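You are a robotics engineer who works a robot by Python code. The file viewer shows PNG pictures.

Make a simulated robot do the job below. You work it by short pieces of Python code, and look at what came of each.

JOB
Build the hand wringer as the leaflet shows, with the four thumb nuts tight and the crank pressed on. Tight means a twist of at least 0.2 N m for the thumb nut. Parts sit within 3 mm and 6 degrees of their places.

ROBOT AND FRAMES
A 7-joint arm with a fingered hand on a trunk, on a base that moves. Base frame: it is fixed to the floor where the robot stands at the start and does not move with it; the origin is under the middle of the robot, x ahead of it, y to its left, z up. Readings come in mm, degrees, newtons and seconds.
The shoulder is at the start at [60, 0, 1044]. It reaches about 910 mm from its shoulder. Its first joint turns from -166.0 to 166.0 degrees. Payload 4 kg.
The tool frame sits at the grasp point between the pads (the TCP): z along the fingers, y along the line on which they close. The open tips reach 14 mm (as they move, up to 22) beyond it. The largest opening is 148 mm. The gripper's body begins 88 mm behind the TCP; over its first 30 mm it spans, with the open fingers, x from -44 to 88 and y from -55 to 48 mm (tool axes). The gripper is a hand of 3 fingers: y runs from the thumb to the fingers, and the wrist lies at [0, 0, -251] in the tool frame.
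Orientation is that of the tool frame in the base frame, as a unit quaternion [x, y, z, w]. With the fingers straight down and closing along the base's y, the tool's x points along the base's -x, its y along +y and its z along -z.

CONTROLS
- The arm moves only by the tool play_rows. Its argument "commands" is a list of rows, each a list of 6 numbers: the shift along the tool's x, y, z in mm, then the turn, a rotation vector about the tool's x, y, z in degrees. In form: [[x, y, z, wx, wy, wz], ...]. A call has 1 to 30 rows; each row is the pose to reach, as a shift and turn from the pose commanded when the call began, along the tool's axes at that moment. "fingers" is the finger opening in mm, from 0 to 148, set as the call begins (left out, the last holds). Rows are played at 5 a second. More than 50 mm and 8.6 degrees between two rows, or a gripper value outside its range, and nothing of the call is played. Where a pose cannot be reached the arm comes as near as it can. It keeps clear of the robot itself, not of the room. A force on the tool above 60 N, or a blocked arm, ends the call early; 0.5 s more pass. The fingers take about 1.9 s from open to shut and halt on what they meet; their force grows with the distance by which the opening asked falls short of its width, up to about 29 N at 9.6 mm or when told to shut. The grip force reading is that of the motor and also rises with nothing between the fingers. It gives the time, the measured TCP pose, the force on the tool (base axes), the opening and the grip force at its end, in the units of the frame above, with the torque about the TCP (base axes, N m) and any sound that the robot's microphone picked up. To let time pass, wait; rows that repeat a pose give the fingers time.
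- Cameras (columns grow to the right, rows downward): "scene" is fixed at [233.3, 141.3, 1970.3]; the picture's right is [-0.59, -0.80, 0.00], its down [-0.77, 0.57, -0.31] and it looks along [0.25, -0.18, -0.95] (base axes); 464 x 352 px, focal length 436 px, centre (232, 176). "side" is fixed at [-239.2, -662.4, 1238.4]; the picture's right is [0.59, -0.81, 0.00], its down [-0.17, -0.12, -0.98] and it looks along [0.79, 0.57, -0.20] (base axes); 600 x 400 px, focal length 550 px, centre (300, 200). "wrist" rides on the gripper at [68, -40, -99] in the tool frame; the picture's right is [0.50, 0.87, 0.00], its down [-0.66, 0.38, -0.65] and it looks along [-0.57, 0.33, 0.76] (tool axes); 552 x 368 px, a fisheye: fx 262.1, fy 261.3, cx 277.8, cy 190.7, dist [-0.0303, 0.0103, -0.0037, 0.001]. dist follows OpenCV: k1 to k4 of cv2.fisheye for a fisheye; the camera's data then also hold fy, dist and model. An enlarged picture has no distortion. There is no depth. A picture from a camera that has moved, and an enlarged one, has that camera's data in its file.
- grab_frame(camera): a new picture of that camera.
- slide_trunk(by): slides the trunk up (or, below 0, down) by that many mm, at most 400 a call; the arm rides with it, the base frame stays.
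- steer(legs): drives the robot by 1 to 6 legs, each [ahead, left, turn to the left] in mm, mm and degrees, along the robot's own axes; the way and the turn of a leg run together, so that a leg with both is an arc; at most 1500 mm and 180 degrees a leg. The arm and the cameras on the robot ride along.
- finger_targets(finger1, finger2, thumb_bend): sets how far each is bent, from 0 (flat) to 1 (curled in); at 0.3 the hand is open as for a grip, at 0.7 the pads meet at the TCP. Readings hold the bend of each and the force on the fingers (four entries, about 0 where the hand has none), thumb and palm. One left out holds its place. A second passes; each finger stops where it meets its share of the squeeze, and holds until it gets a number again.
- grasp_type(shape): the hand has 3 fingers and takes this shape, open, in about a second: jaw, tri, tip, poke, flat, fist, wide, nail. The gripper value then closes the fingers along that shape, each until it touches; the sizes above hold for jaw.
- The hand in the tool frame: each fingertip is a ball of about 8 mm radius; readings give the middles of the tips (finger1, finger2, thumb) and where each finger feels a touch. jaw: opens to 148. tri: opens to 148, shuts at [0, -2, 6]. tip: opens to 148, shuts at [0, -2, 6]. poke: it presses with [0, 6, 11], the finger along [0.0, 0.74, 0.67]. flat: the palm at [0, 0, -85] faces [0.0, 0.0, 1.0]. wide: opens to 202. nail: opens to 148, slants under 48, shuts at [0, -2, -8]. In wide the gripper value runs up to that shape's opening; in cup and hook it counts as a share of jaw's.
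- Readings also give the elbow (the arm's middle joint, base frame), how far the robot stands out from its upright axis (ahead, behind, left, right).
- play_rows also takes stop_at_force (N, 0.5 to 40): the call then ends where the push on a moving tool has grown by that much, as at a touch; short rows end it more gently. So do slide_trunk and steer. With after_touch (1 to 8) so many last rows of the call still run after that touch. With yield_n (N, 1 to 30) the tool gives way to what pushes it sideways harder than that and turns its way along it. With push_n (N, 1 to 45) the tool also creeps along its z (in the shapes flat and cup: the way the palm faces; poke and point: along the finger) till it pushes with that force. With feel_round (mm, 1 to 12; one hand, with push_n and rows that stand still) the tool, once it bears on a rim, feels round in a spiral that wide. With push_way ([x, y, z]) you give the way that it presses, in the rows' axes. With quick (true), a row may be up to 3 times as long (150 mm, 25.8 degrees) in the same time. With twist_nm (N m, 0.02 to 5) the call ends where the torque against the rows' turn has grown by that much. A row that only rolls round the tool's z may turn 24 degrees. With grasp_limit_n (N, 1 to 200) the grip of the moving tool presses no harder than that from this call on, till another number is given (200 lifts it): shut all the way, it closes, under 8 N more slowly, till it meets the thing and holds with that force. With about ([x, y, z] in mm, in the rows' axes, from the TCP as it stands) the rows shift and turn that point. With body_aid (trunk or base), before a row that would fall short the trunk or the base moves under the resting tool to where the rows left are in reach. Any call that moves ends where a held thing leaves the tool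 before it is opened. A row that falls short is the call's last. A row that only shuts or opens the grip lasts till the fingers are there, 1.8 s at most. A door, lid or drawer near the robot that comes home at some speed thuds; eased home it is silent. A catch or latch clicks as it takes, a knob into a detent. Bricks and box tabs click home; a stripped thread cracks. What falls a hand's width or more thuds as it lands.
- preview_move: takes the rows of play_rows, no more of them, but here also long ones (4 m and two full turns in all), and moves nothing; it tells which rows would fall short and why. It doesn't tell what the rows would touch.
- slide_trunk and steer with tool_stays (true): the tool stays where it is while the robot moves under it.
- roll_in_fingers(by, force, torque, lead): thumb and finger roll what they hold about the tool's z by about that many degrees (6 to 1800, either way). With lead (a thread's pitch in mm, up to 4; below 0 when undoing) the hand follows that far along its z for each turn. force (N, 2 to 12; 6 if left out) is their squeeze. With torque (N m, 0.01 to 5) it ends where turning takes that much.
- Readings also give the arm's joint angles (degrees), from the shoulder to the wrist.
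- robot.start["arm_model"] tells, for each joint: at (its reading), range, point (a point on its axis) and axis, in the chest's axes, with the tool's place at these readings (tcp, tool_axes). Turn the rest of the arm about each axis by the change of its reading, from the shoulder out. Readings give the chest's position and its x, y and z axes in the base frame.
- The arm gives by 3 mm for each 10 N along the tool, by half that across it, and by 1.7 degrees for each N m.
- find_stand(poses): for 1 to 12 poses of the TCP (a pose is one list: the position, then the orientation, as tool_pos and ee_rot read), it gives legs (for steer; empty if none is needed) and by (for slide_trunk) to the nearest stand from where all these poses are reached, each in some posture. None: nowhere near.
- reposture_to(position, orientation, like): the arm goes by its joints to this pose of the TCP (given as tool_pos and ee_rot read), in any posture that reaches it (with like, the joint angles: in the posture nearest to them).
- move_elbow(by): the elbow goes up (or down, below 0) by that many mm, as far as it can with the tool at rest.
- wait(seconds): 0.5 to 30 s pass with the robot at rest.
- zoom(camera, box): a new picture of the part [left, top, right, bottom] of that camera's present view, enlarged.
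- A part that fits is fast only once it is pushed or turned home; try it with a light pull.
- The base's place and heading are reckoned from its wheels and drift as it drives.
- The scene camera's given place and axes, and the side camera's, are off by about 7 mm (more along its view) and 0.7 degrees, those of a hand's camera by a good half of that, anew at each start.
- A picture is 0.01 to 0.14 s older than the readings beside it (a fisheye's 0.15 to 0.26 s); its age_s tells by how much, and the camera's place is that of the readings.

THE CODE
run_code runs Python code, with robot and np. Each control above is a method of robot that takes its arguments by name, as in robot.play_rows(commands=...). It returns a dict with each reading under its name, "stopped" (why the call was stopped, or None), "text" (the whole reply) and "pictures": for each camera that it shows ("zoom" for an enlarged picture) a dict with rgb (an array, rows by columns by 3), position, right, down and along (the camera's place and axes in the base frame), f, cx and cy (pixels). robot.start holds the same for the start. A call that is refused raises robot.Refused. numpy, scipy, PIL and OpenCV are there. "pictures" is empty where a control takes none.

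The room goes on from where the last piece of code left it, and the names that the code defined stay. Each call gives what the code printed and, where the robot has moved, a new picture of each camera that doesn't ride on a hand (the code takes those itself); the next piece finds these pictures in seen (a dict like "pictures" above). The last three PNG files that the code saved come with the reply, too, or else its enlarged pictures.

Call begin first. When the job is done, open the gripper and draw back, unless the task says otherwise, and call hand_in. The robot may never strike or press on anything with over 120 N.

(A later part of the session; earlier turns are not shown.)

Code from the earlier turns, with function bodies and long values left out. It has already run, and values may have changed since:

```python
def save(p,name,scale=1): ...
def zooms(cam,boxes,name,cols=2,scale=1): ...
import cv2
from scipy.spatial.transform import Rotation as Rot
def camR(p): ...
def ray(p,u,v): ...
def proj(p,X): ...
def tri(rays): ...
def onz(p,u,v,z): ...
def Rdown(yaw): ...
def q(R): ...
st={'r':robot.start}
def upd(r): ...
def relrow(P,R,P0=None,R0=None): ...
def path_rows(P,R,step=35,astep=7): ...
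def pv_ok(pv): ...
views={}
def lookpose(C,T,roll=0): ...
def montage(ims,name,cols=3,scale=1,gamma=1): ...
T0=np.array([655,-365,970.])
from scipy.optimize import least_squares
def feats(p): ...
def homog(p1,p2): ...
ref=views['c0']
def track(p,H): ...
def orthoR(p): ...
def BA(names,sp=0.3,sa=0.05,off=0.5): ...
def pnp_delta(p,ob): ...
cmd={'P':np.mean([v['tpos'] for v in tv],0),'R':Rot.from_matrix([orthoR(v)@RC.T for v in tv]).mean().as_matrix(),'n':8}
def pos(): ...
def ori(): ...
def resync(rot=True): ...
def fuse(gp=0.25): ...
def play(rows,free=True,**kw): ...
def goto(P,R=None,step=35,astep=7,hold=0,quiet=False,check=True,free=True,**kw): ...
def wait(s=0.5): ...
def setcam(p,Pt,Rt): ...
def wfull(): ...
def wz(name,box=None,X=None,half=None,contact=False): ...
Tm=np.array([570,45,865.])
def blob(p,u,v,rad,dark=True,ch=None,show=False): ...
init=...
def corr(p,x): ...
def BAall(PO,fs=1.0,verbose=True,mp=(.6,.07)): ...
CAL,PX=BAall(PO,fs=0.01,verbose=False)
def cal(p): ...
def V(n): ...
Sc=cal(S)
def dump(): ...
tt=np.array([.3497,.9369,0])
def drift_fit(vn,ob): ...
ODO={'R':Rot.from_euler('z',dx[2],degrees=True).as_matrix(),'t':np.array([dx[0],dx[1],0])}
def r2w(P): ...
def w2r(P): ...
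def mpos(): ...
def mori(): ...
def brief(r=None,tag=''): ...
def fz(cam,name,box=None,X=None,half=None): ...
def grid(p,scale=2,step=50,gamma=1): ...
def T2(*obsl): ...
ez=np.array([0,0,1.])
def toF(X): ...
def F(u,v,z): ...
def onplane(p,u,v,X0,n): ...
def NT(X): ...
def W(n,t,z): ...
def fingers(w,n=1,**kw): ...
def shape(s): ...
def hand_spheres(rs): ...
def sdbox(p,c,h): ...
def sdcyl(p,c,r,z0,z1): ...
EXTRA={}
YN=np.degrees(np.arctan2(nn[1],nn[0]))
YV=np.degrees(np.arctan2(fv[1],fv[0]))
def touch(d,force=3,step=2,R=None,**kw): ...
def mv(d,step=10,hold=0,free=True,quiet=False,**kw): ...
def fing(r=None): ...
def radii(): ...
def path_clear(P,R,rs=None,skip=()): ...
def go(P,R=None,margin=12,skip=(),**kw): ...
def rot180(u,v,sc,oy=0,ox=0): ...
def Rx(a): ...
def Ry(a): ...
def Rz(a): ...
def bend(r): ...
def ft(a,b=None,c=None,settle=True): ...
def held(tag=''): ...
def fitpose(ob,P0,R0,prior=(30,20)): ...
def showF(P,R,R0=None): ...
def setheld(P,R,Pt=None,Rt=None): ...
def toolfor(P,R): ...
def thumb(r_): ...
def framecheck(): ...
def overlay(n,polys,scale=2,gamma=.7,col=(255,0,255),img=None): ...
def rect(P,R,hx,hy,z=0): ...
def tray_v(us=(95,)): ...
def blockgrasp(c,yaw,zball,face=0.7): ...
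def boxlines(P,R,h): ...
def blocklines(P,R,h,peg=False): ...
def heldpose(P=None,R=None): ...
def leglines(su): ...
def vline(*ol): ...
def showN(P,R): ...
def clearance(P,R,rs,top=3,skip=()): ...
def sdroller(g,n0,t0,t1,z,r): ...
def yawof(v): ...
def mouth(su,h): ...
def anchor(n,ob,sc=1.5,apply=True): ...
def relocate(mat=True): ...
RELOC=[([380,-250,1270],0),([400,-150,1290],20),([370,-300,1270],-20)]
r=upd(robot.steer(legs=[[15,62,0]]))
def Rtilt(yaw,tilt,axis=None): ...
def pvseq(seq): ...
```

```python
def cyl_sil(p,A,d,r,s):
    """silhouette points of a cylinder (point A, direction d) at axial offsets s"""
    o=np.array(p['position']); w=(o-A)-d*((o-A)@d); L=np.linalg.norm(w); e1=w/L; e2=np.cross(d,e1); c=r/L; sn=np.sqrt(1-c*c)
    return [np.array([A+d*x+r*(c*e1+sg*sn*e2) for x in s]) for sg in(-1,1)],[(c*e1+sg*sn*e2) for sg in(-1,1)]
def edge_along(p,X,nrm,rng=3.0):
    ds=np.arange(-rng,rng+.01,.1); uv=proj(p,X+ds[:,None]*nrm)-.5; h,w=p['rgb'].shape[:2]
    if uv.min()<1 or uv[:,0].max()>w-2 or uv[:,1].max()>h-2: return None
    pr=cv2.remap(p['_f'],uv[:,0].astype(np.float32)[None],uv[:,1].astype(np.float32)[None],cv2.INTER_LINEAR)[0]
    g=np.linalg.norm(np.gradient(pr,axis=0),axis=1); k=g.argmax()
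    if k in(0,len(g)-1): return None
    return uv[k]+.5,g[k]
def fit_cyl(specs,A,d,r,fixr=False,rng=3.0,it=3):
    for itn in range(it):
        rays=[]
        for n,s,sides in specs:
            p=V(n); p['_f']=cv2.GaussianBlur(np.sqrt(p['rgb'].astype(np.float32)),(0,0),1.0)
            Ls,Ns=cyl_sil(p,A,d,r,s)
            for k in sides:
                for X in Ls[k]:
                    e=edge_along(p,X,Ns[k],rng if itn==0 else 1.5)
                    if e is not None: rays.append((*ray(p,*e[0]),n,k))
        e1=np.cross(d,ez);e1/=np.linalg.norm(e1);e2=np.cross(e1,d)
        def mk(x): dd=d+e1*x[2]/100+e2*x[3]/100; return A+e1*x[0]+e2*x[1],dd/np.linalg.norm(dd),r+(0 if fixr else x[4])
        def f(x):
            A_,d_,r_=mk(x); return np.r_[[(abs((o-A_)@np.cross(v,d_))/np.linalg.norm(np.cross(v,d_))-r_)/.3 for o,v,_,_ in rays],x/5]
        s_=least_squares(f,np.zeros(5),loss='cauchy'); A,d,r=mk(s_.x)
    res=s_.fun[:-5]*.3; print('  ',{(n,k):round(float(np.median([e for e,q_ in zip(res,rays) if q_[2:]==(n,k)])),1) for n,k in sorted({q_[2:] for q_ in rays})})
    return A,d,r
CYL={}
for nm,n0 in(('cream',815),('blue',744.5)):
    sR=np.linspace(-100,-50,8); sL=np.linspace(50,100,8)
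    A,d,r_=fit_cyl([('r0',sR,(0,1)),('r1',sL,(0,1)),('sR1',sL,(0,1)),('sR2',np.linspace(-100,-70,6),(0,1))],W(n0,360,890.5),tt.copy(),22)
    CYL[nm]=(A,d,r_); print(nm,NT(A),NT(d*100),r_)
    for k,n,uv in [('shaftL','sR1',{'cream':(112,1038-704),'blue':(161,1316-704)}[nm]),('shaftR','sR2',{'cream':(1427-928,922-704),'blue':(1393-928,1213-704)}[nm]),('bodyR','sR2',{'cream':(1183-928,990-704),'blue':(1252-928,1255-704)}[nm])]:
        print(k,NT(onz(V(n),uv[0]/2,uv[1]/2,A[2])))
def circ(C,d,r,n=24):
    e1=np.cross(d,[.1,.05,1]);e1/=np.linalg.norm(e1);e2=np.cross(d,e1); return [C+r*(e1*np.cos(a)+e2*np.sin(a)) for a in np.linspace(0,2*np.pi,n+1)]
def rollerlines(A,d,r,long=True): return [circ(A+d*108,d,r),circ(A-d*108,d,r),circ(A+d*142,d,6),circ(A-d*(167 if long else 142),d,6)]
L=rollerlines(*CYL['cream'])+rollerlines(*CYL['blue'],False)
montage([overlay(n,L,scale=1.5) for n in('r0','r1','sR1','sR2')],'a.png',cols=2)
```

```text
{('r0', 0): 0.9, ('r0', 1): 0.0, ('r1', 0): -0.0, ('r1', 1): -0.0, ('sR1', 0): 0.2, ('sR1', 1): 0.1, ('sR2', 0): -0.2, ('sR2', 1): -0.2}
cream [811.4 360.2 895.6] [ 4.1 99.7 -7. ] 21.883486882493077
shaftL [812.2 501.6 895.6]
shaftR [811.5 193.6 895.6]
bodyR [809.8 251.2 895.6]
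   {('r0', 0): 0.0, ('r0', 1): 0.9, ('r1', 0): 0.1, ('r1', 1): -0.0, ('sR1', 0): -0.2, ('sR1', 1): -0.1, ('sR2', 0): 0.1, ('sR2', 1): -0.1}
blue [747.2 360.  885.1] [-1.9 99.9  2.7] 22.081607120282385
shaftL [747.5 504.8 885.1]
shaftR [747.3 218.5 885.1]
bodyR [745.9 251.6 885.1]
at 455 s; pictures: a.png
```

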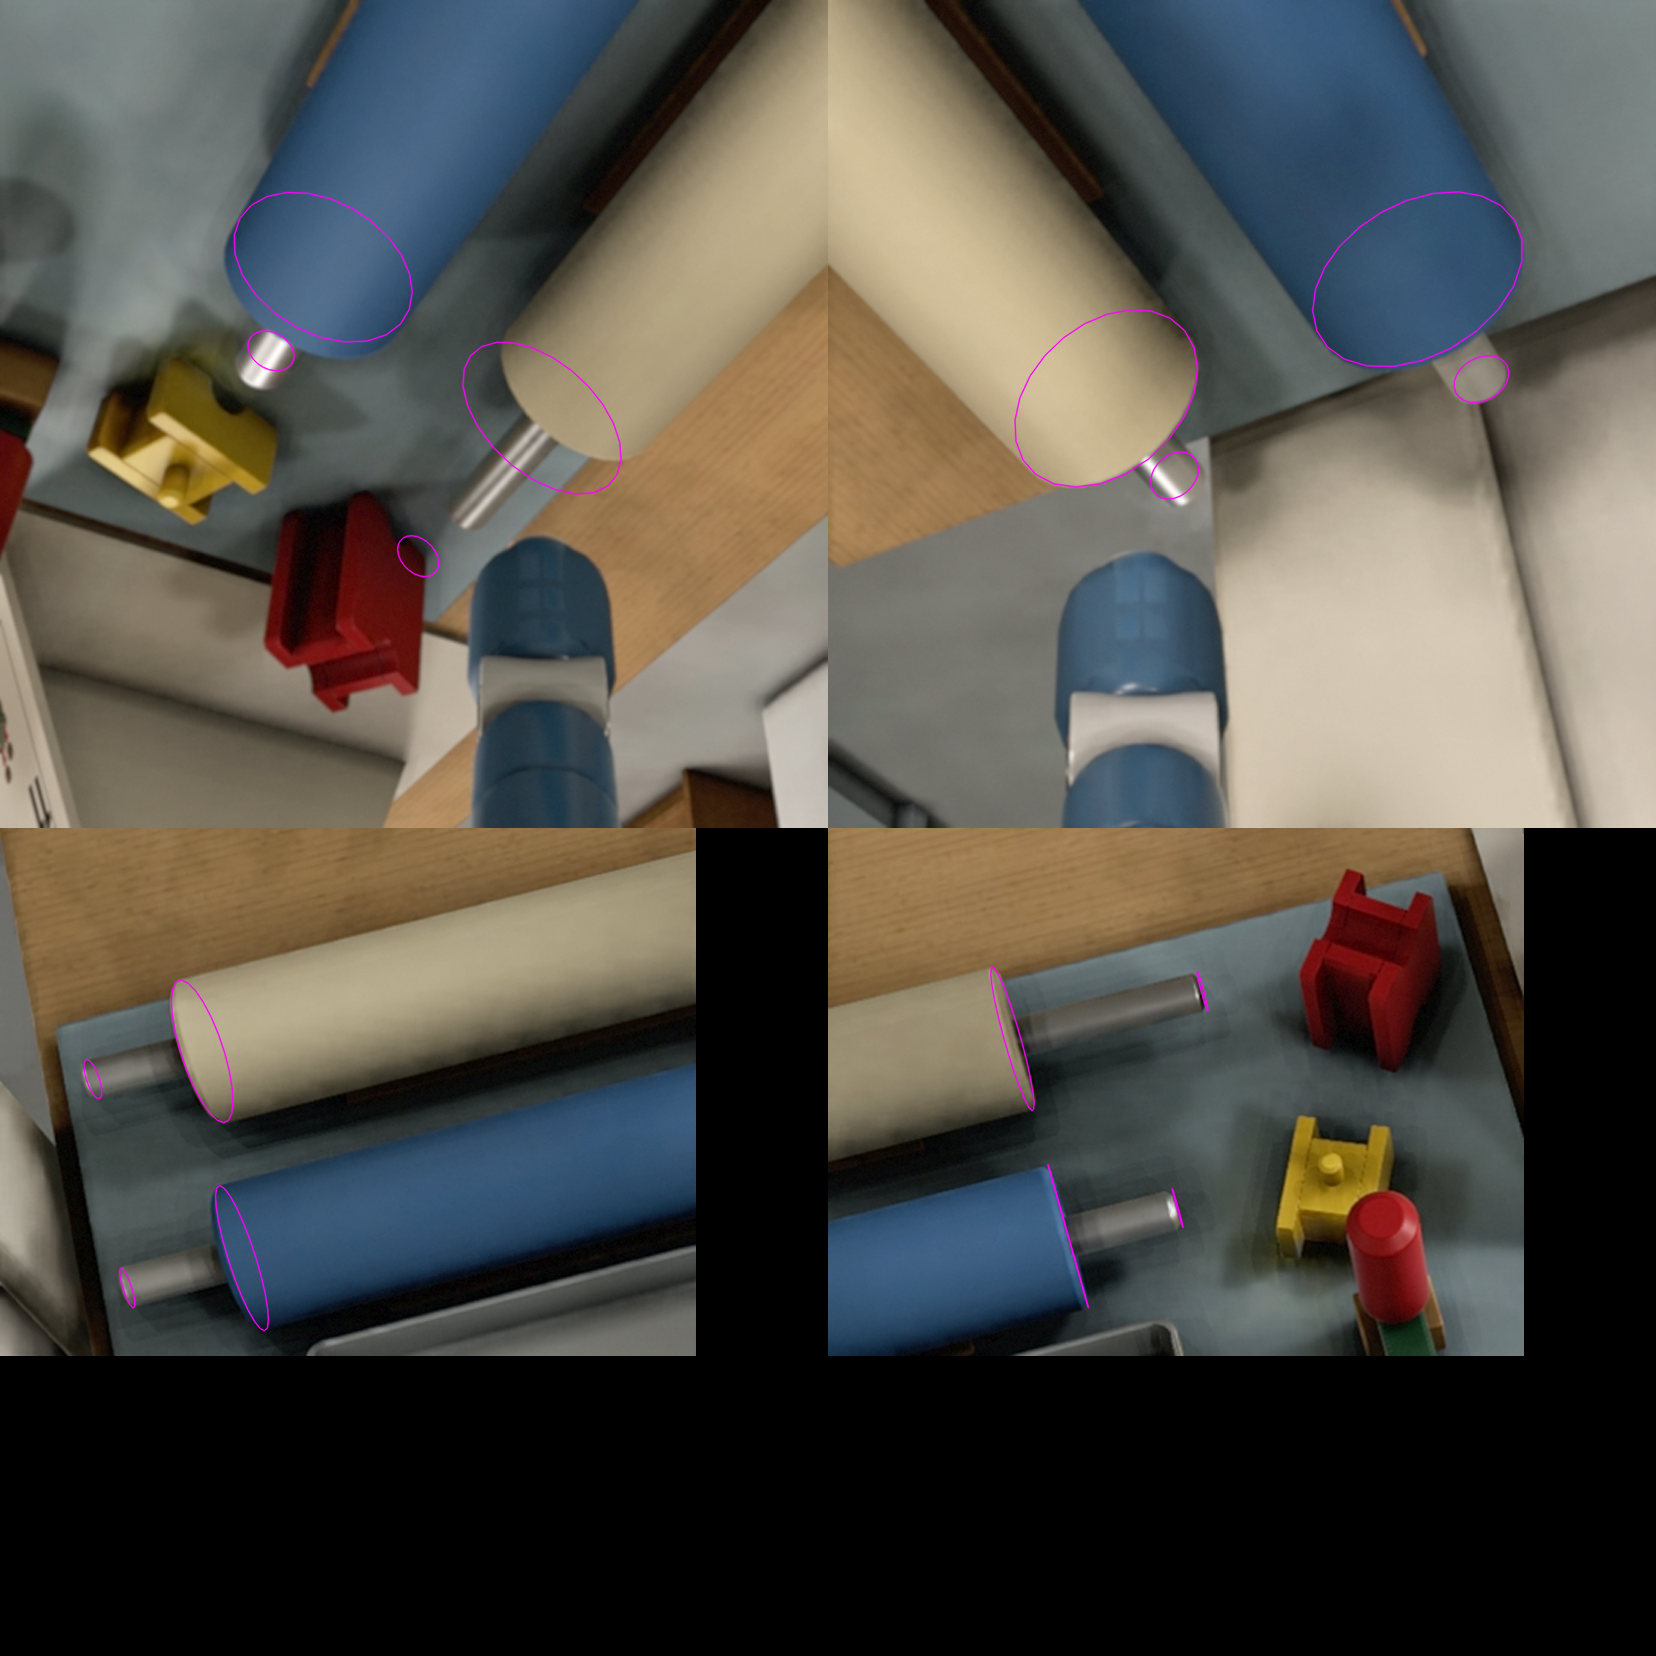

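```python
CYL={'cream':(W(814.9,361,890),tt.copy(),22),'blue':(W(744.8,361,890),tt.copy(),22)}
EXTRA['blue']=lambda f,g: np.minimum(sdroller(g,744.8,251.5,470.5,890,22),sdroller(g,744.8,218.5,503.5,890,6))
EXTRA['cream']=lambda f,g: np.minimum(sdroller(g,814.9,251.5,470.5,890,22),sdroller(g,814.9,193.5,503.5,890,6))
for k in('nutC','nutB'): pass
Rg=Rtilt(YN+180,7); Pg=W(814.9,356,890)-Rg@np.array([0,3,3.]); print(NT(Pg))
for dz in (0,5,10,20,30): print(dz,clearance(Pg-Rg[:,2]*dz,Rg,[74,74,36],4))
r=ft(bend(74),bend(74),bend(36)); fing(r)
play([[0]*6],grasp_limit_n=18)
go(W(760,356,985),Rtilt(YN+175,7)); print(st['r']['joint angles'])
go(Pg-Rg[:,2]*45,Rg,step=15); print(st['r']['joint angles']); wait()
wz('t1',box=[128,40,428,340]); fz('side','t2',X=W(800,356,915),half=33)
L=rollerlines(*CYL['cream'])+rollerlines(*CYL['blue'],False)
montage([np.rot90(overlay('t1',L,scale=1.5),2),overlay('t2',L,scale=1.5)],'a.png',cols=2)
```

```text
[817.6 356.  893.3]
0 [(3.8, 'cream', 2), (4.8, 'blue', 2), (6.9, 'mat', 2), (92.5, 'casing', 11)]
5 [(4.0, 'cream', 2), (5.1, 'blue', 2), (11.8, 'mat', 2), (92.5, 'casing', 11)]
10 [(4.7, 'cream', 2), (5.5, 'blue', 2), (16.8, 'mat', 2), (92.5, 'casing', 11)]
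20 [(6.6, 'blue', 2), (8.0, 'cream', 2), (26.7, 'mat', 2), (92.5, 'casing', 11)]
30 [(10.1, 'blue', 2), (13.4, 'cream', 2), (36.7, 'mat', 2), (92.5, 'casing', 11)]
   w 94.6 gf 0.0 ff [0.0, 0.0, 0.1, 0.1, 0.0, 0.0] tips [[63.6, 36.4, 5.8], [-63.7, 36.6, 6.5], [0.0, -51.4, 10.5]] touch None F [0.23, 0.27, 0.11]
 t 460.3 pos [836.9  67.5 984.9] F [-0.2  0.1 -0.5] T [-0.01, 0.01, 0.02] w 82.9 gf 0.1 elb_nt 428 280 stop None 
[-15.8, 51.1, -0.9, 61.8, -1.1, 60.2, -159.6]
 t 461.6 pos [884.7  48.7 937.4] F [ 0.9 -0.7 -0.4] T [0.0, -0.02, 0.0] w 82.9 gf 0.1 elb_nt 470 284 stop None 
[-14.0, 68.3, 0.5, 36.5, -2.3, 68.9, -165.1]
at 462 s; pictures: scene, side, a.png
```

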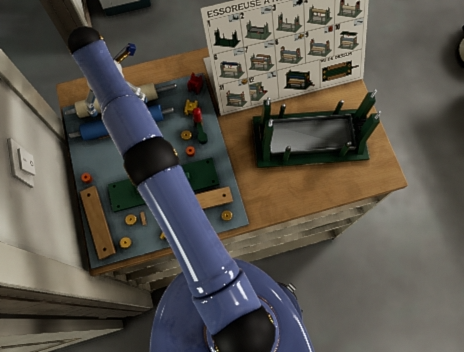

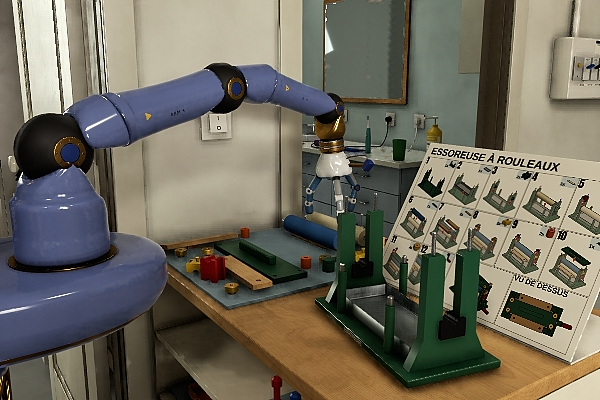

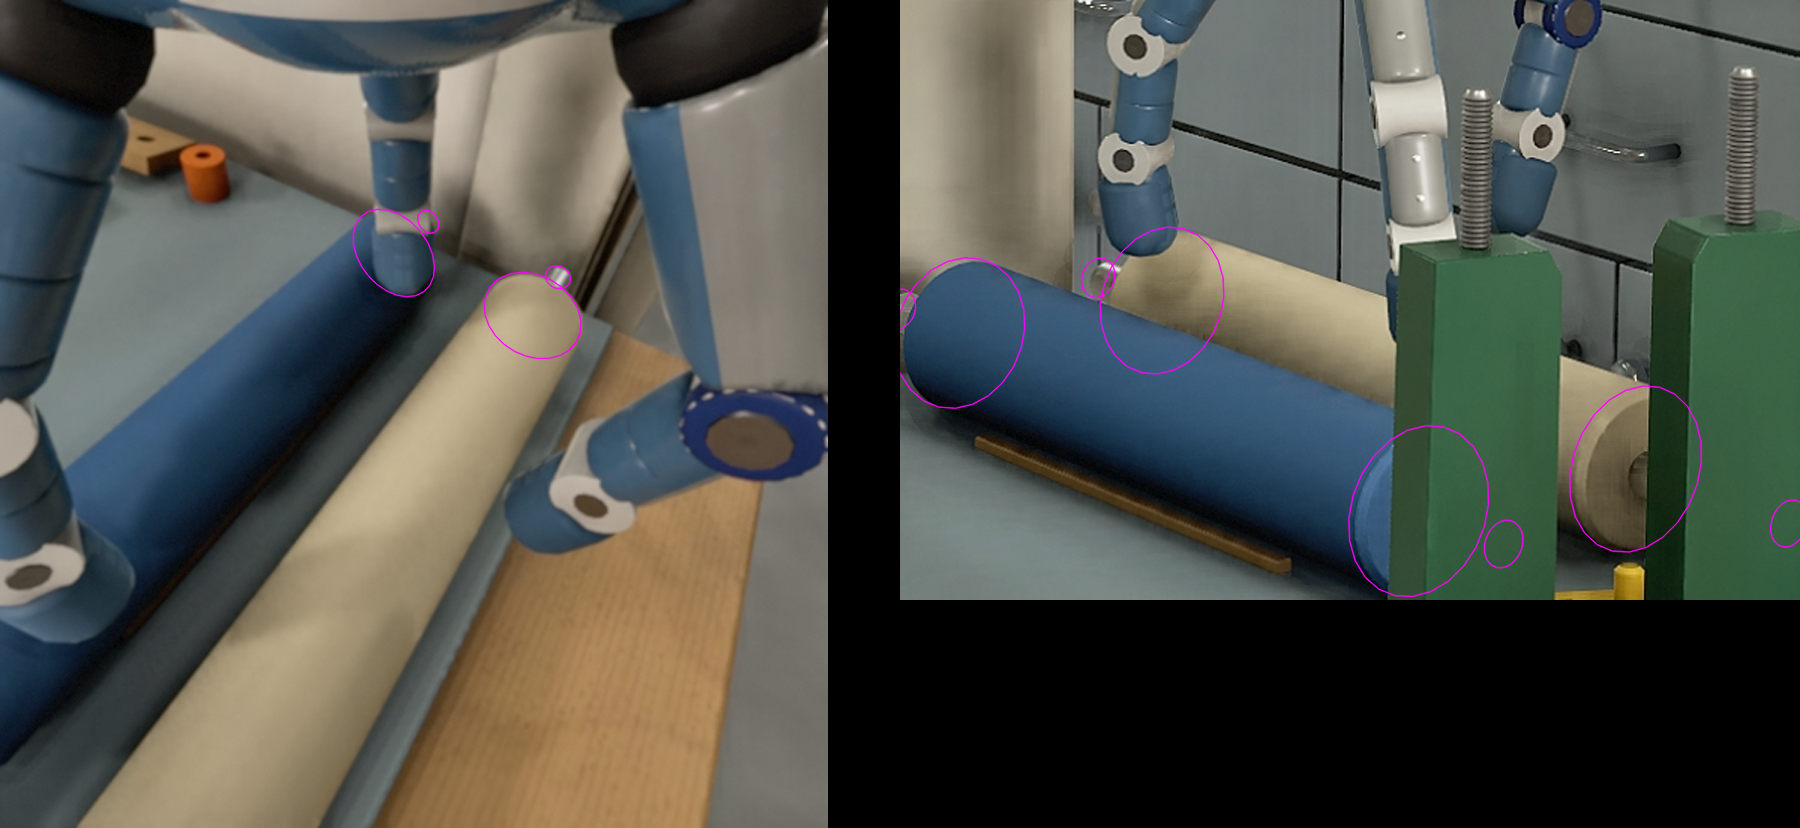

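```python
r=go(Pg,Rg,step=3,margin=1,stop_at_force=3); fing(r)
if not r['stopped']:
    r=ft(bend(56),bend(56),bend(20)); fing(r); brief(r)
wz('t1',box=[128,40,428,340]); fz('side','t2',X=W(800,356,915),half=33)
montage([np.rot90(overlay('t1',L,scale=1.2),2),overlay('t2',L,scale=1.2)],'a.png',cols=2)
```

```text
t 465.6 pos [891.4  48.2 894.3] F [ 0.9  0.2 -0.1] T [-0.01, 0.02, 0.01] w 82.9 gf 0.0 elb_nt 478 283 stop None 
   w 82.9 gf 0.0 ff [0.1, 0.0, 0.0, 0.1, 0.0, 0.1] tips [[63.6, 36.4, 5.8], [-63.7, 36.6, 6.5], [-0.5, -36.4, 5.1]] touch None F [0.9, 0.2, -0.1]
   w 59.9 gf 14.8 ff [6.3, 7.4, 0.0, 0.0, 15.8, 0.0] tips [[52.2, 31.0, 5.4], [-51.4, 31.0, 6.4], [-0.1, -22.0, 7.6]] touch [[51.9, 26.1, 5.3], [-52.1, 25.8, 4.8], [0.6, -17.1, 5.9]] F [2.28, -0.58, 0.22]
 t 467.3 pos [891.7  47.1 893.8] F [ 2.7 -1.3 -0.8] T [-0.04, -0.11, 0.05] w 59.9 gf 14.8 elb_nt 477 284 stop None
at 467 s; pictures: scene, side, a.png
```

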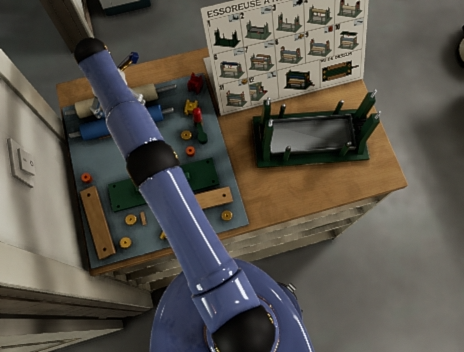

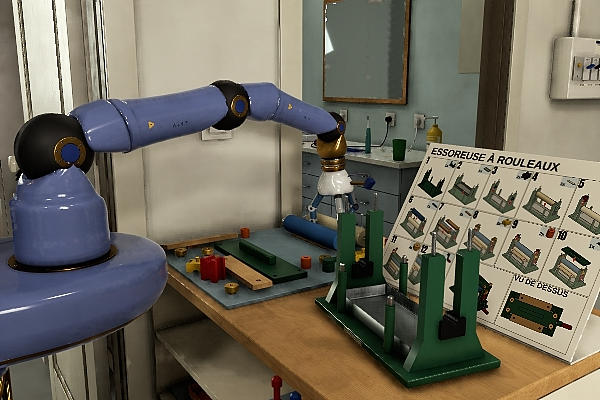

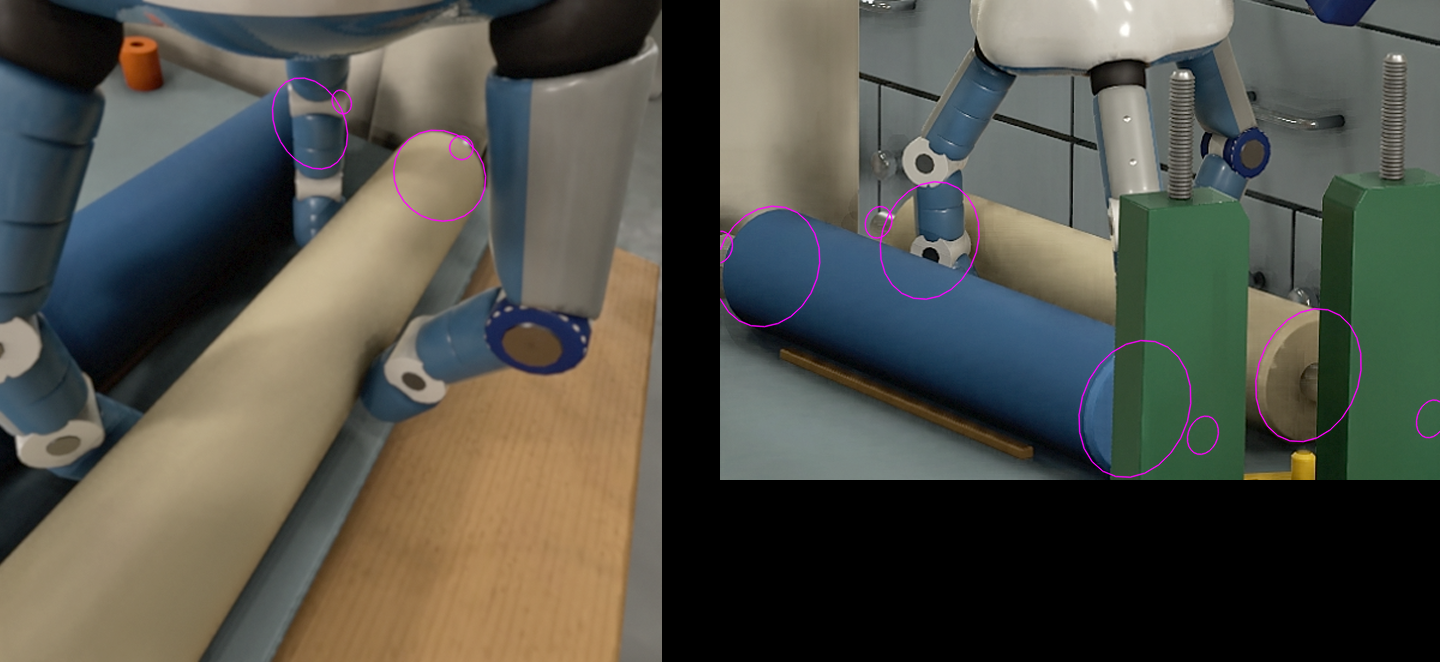

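```python
r=mv([0,0,8],step=1.5,hold=3,free=False); fing(r)
r=wait(2); fing(r); brief(r); r=wait(3); fing(r)
wz('t1',box=[128,40,428,340]); fz('side','t2',X=W(800,356,915),half=33)
montage([np.rot90(overlay('t1',L,scale=1.2),2),overlay('t2',L,scale=1.2)],'a.png',cols=2)
```

```text
t 469.4 pos [890.9  47.1 898.1] F [ 0.8 -0.2 -6.8] T [-0.01, 0.02, -0.01] w 58.4 gf 14.8 elb_nt 477 284 stop None 
   w 58.4 gf 14.8 ff [7.3, 7.1, 0.0, 0.0, 14.4, 0.0] tips [[50.0, 30.7, 6.3], [-48.7, 30.1, 5.9], [-0.1, -23.1, 7.4]] touch [[49.4, 25.3, 6.3], [-48.7, 24.8, 6.0], [-0.4, -17.8, 6.8]] F [0.09, 0.04, -6.25]
   w 58.1 gf 14.2 ff [7.5, 6.6, 0.0, 0.0, 13.9, 0.1] tips [[49.9, 27.5, 5.8], [-49.1, 28.9, 6.2], [-0.9, -25.4, 7.5]] touch [[49.6, 22.6, 6.9], [-48.8, 23.3, 6.8], [-0.1, -20.6, 5.9]] F [0.07, 0.06, -5.83]
 t 471.4 pos [890.8  47.1 898.2] F [-1.   0.  -6.4] T [0.0, 0.0, -0.01] w 58.1 gf 14.2 elb_nt 477 284 stop None 
   w 58.1 gf 13.9 ff [7.4, 6.7, 0.0, 0.0, 13.9, 0.0] tips [[49.9, 27.5, 5.8], [-49.1, 28.9, 6.2], [-0.9, -25.4, 7.5]] touch [[51.1, 23.4, 7.4], [-49.3, 22.6, 6.5], [0.4, -21.2, 5.5]] F [-0.03, -0.15, -5.53]
at 474 s; pictures: scene, side, a.png
```

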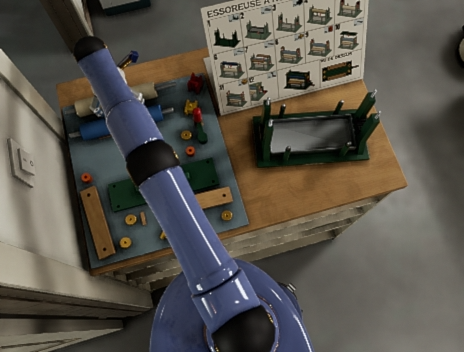

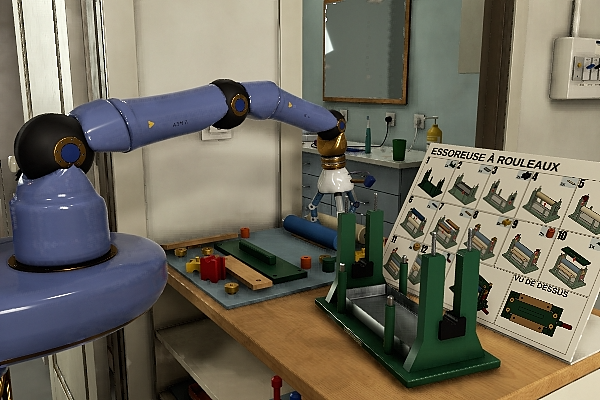

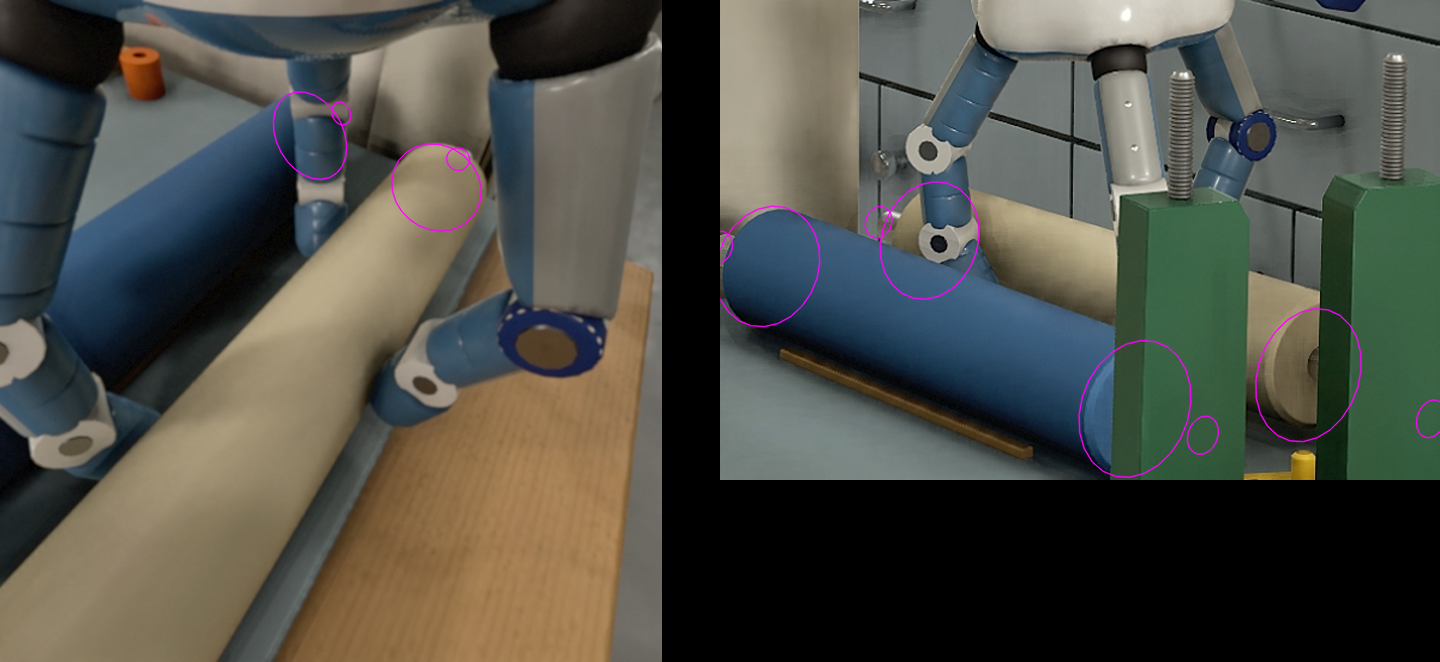

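```python
play([[0]*6],grasp_limit_n=26)
r=ft(bend(46),bend(46),bend(14)); fing(r)
r=mv([0,0,8],step=1.5,hold=3,free=False); fing(r)
wz('t3',box=[128,40,428,340])
r=wait(3); fing(r); r=wait(3); fing(r); brief(r)
wz('t1',box=[128,40,428,340]); fz('side','t2',X=W(800,356,915),half=33)
montage([np.rot90(views['t3']['rgb'],2),np.rot90(views['t1']['rgb'],2),overlay('t2',L,scale=1)],'a.png',cols=3)
```

```text
w 56.8 gf 22.2 ff [12.2, 9.1, 0.1, 0.0, 22.6, 0.1] tips [[48.6, 31.4, 5.1], [-47.5, 32.9, 6.6], [0.1, -21.5, 10.4]] touch [[48.7, 26.0, 6.8], [-46.8, 28.5, 6.9], [0.3, -16.6, 9.0]] F [1.31, -0.52, -4.12]
 t 478.4 pos [892.4  47.1 909.9] F [ 1.3 -1.1 -5.8] T [-0.04, -0.04, -0.01] w 56.3 gf 20.8 elb_nt 475 284 stop None 
   w 56.3 gf 20.8 ff [11.3, 9.7, 0.1, 0.0, 21.1, 0.0] tips [[48.6, 31.4, 5.1], [-45.8, 33.7, 5.7], [-0.2, -20.8, 9.3]] touch [[48.9, 24.8, 7.0], [-46.7, 28.8, 6.8], [-0.4, -16.2, 8.4]] F [-0.06, -0.09, -6.36]
   w 56.3 gf 20.5 ff [11.1, 9.7, 0.0, 0.0, 21.1, 0.0] tips [[48.6, 31.4, 5.1], [-45.8, 33.7, 5.7], [-0.2, -20.8, 9.3]] touch [[49.3, 25.0, 7.2], [-47.0, 28.9, 7.0], [0.1, -16.9, 8.4]] F [0.06, -0.02, -6.21]
   w 56.3 gf 21.5 ff [11.2, 9.6, 0.0, 0.0, 21.1, 0.1] tips [[48.6, 31.4, 5.1], [-45.8, 33.7, 5.7], [-0.2, -20.8, 9.3]] touch [[49.0, 25.4, 7.7], [-46.9, 28.9, 6.7], [0.5, -16.2, 9.1]] F [0.05, -0.07, -5.97]
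 t 484.4 pos [892.4  47.1 909.9] F [-0.2 -0.2 -5.8] T [-0.04, -0.03, -0.01] w 56.3 gf 21.5 elb_nt 475 284 stop None
at 484 s; pictures: scene, side, a.png
```

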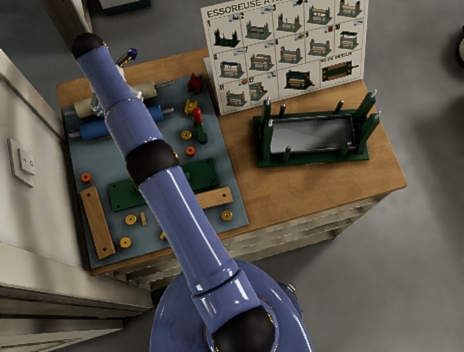

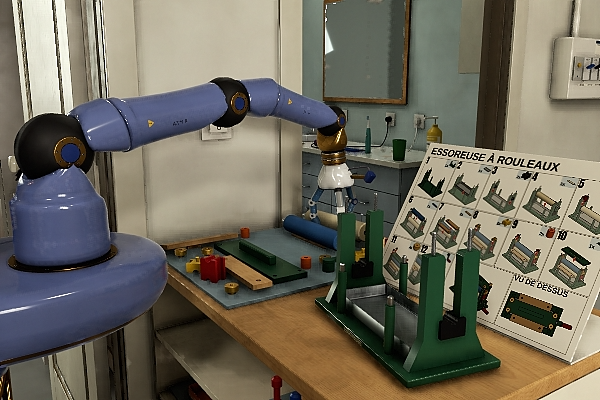

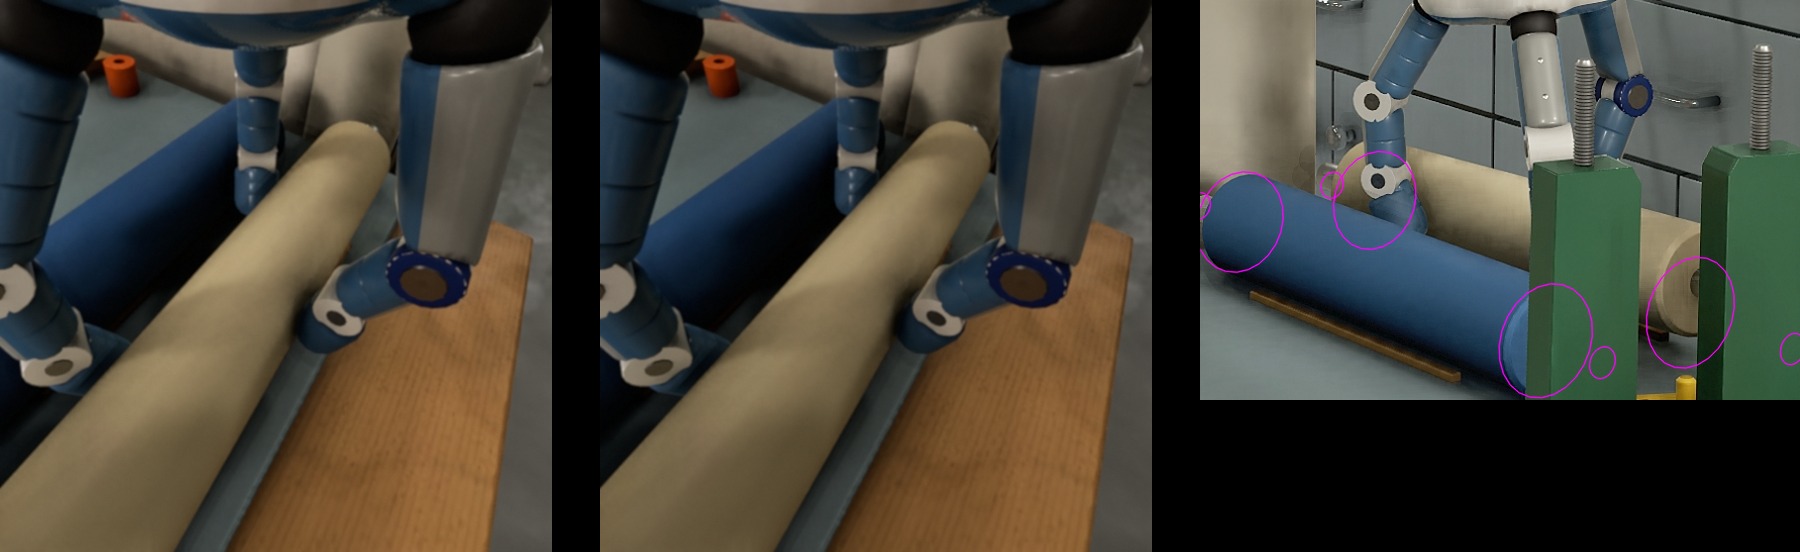

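```python
go(pos()-Rg[:,2]*45,step=6,margin=-5,skip=('cream',)); held()
EXTRA.pop('cream')
go(W(700,320,1010),Rtilt(YN+178,7),step=14); held(); print(st['r']['joint angles'])
go(W(590,280,1110),Rtilt(YN+175,4),step=14); held(); print(st['r']['joint angles']); fing()
go(F(0,4,1105),Rdown(YV+180),step=14); held(); print(st['r']['joint angles']); r=wait(); fing(r)
fz('side','t2',X=F(0,0,1100),half=62); wz('t1',box=[178,110,378,310]); fz('scene','t3',X=F(120,0,1090),half=35)
montage([views['t2'],views['t3']],'a.png',cols=1,scale=2,gamma=.7); montage([views['t1']],'b.png',cols=1,scale=1.5,gamma=.7)
```

```text
t 486.4 pos [887.2  50.9 954.1] F [ 0.2 -0.3 -6.6] T [-0.04, -0.01, 0.01] w 56.2 gf 20.8 elb_nt 470 282 stop None 
 t 488.9 pos [ 768.    55.3 1010.2] F [-0.6 -0.5 -6. ] T [-0.02, -0.03, 0.0] w 55.7 gf 20.7 elb_nt 379 257 stop None 
[-13.3, 37.0, -0.1, 83.1, -1.9, 53.1, -163.7]
 t 491.5 pos [ 650.7   54.9 1108.9] F [-0.7  0.7 -7.2] T [-0.03, -0.04, -0.02] w 55.6 gf 21.4 elb_nt 265 225 stop None 
[-10.4, 13.7, 0.5, 100.8, -1.0, 61.5, -163.6]
   w 55.6 gf 21.4 ff [10.6, 10.1, 0.0, 0.0, 21.1, 0.1] tips [[48.7, 29.9, 6.2], [-45.3, 34.9, 6.1], [-0.2, -20.8, 9.3]] touch [[47.7, 24.5, 6.3], [-45.8, 29.4, 6.8], [0.3, -15.7, 9.2]] F [-0.7, 0.7, -7.2]
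 t 498.3 pos [ 498.1 -311.5 1102.3] F [ 0.7  0.3 -5. ] T [-0.02, -0.06, -0.01] w 55.4 gf 21.1 elb_nt 256 -61 stop None 
[76.2, 55.5, 80.5, 75.0, -54.3, 90.6, -172.3]
   w 55.4 gf 20.8 ff [10.7, 10.1, 0.1, 0.0, 21.6, 0.1] tips [[47.1, 29.8, 5.8], [-43.9, 34.9, 5.7], [-0.2, -20.8, 9.3]] touch [[47.8, 24.9, 7.6], [-44.5, 29.5, 6.5], [-0.2, -15.5, 9.3]] F [-0.01, 0.07, -6.0]
at 499 s; pictures: scene, side, a.png, b.png
```

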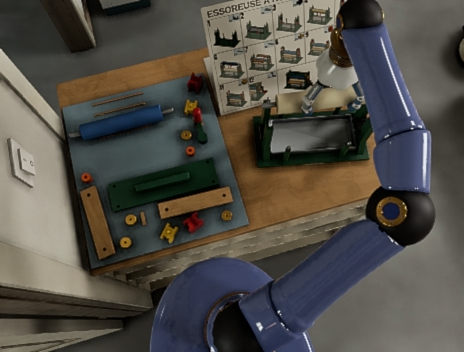

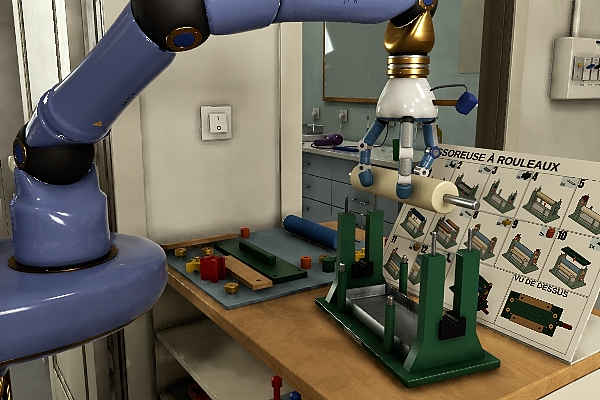

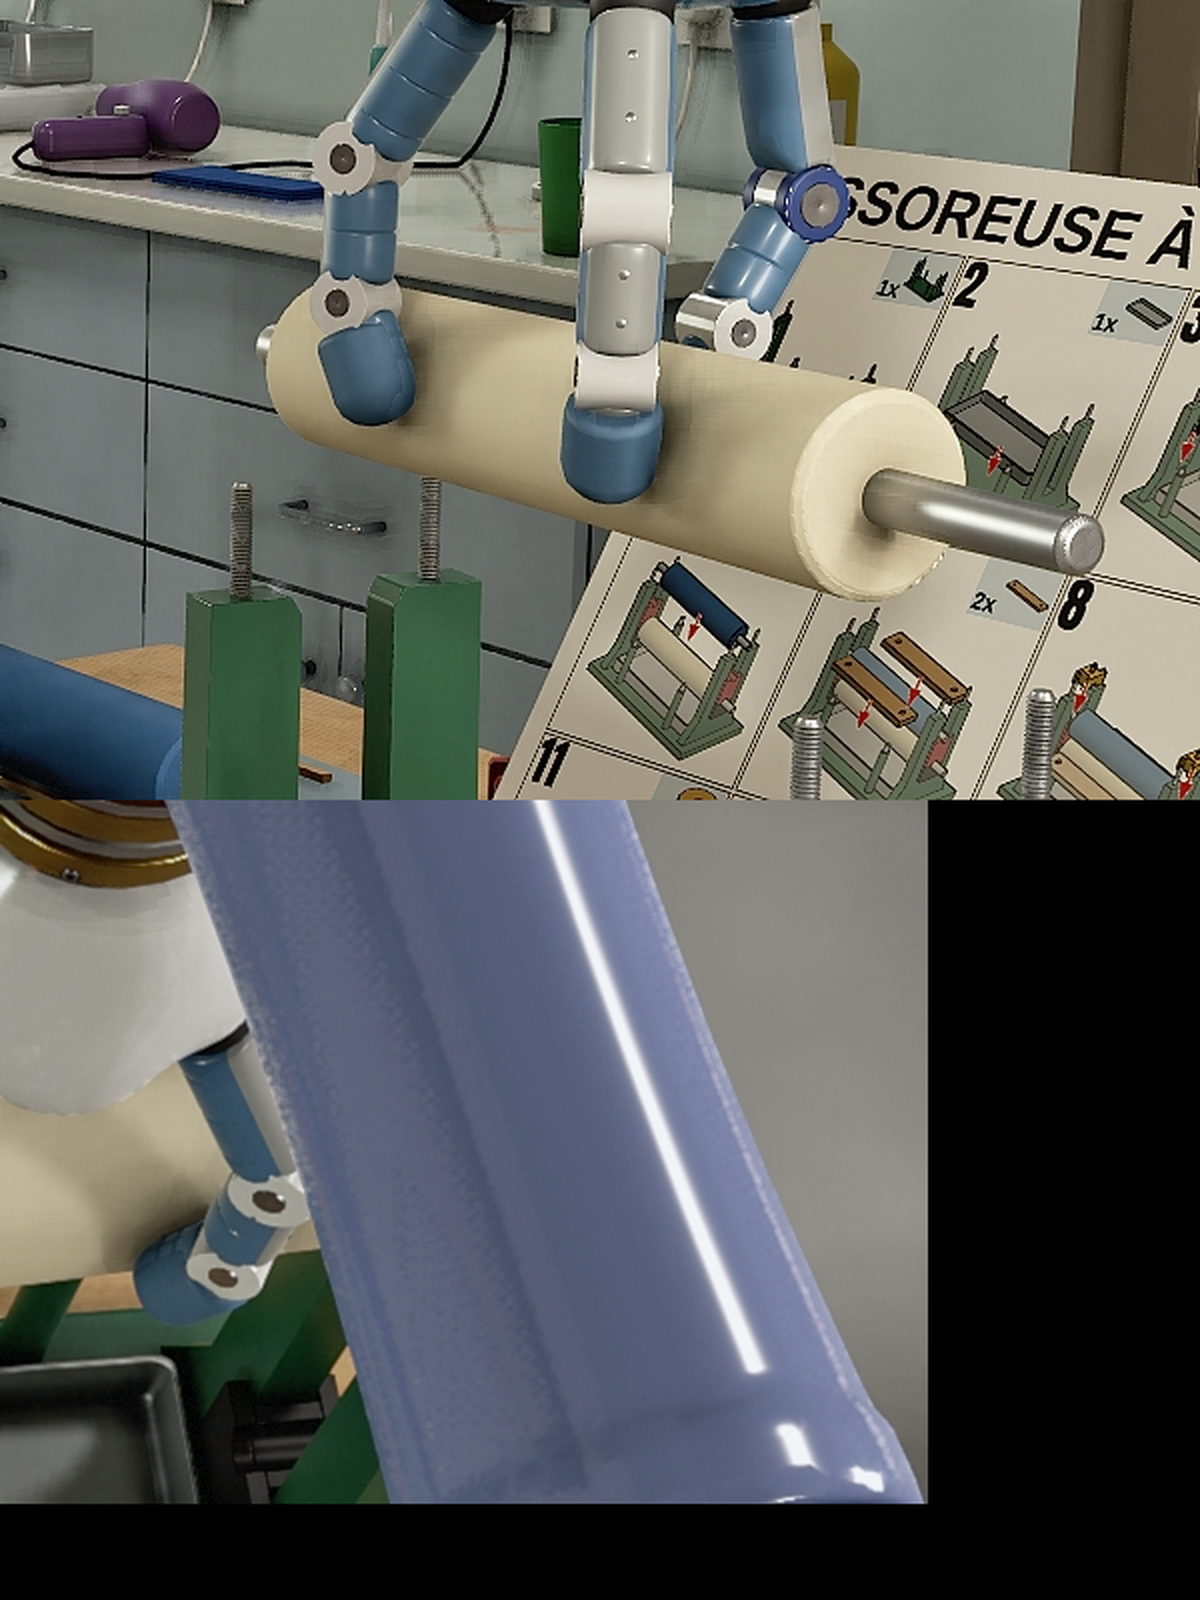

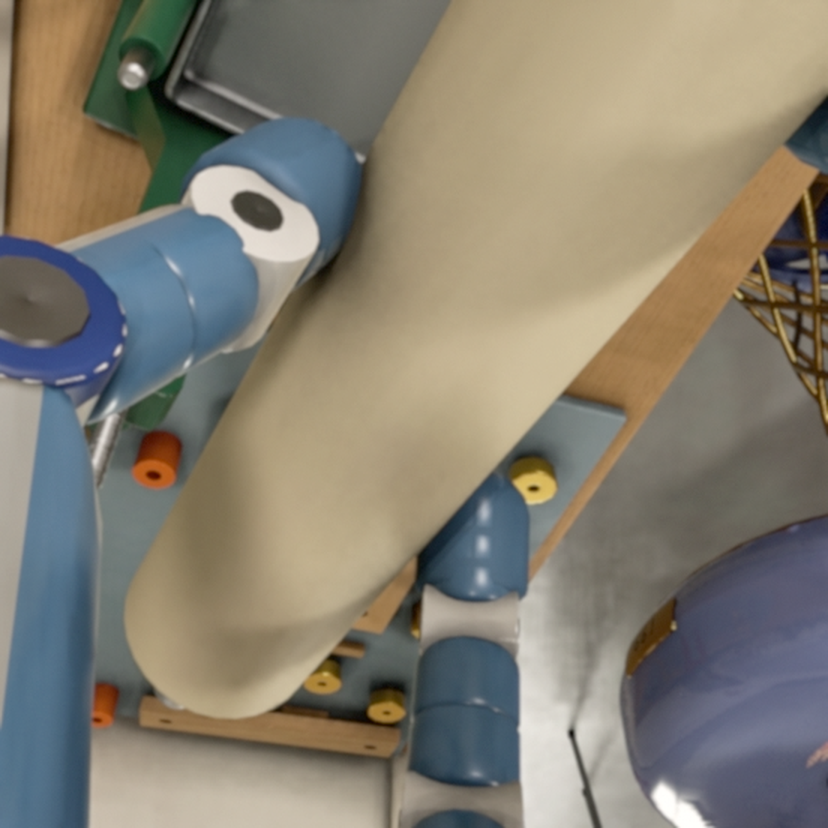

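```python
A0=pos()+ori()@np.array([-5,5,8.]); d0=ori()@Rz(-3.2)@np.array([1,0,0.])
def fit_roller(A0,d0,endobs,nside='t2',nw='t1',rng=4):
    A,d,_=fit_cyl([(nside,np.r_[np.linspace(-100,-65,5),np.linspace(-35,15,6),np.linspace(65,100,5)],(0,1)),(nw,np.r_[np.linspace(-100,-60,6),np.linspace(-35,-15,3),np.linspace(15,40,5)],(0,1))],A0,d0,22,fixr=True,rng=rng)
    ss=[]
    for s_,n,u,v,sc in endobs:
        o,w=ray(V(n),u/sc,v/sc); M=np.c_[d,-w]; x=np.linalg.lstsq(M,o-A,rcond=None)[0]; ss.append(x[0]-s_); print('   end',round(x[0]-s_,1),'miss',round(np.linalg.norm(A+d*x[0]-o-w*x[1]),1))
    A=A+d*np.mean(ss); y=np.cross(ez,d); y/=np.linalg.norm(y); return A,np.c_[d,y,np.cross(d,y)]
Ar,Rr=fit_roller(A0,d0,[(167.4,'t2',1082,544,2),(109.5,'t2',884,495,2)]); showF(Ar,Rr)
def rollerlines(A,d,r=22,long=True): return [circ(A+d*108,d,r),circ(A+d*109.5,d,r-1.5),circ(A-d*108,d,r),circ(A-d*142.5,d,6),circ(A+d*(167.4 if long else 142.5),d,5),circ(A+d*109.5,d,6)]
L=rollerlines(Ar,Rr[:,0]); montage([overlay('t2',L,scale=2),overlay('t1',L,scale=1.45)],'a.png',cols=2)
```

```text
{('t1', 0): -0.0, ('t1', 1): 0.0, ('t2', 0): -0.0, ('t2', 1): -0.0}
   end -0.8 miss 0.4
   end -0.2 miss 0.4
  in frame [  -5.4   -2.7 1093.8] turn about u,v,z [0.03, -1.4, 2.83]
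at 499 s; pictures: none, as the robot has not moved
```

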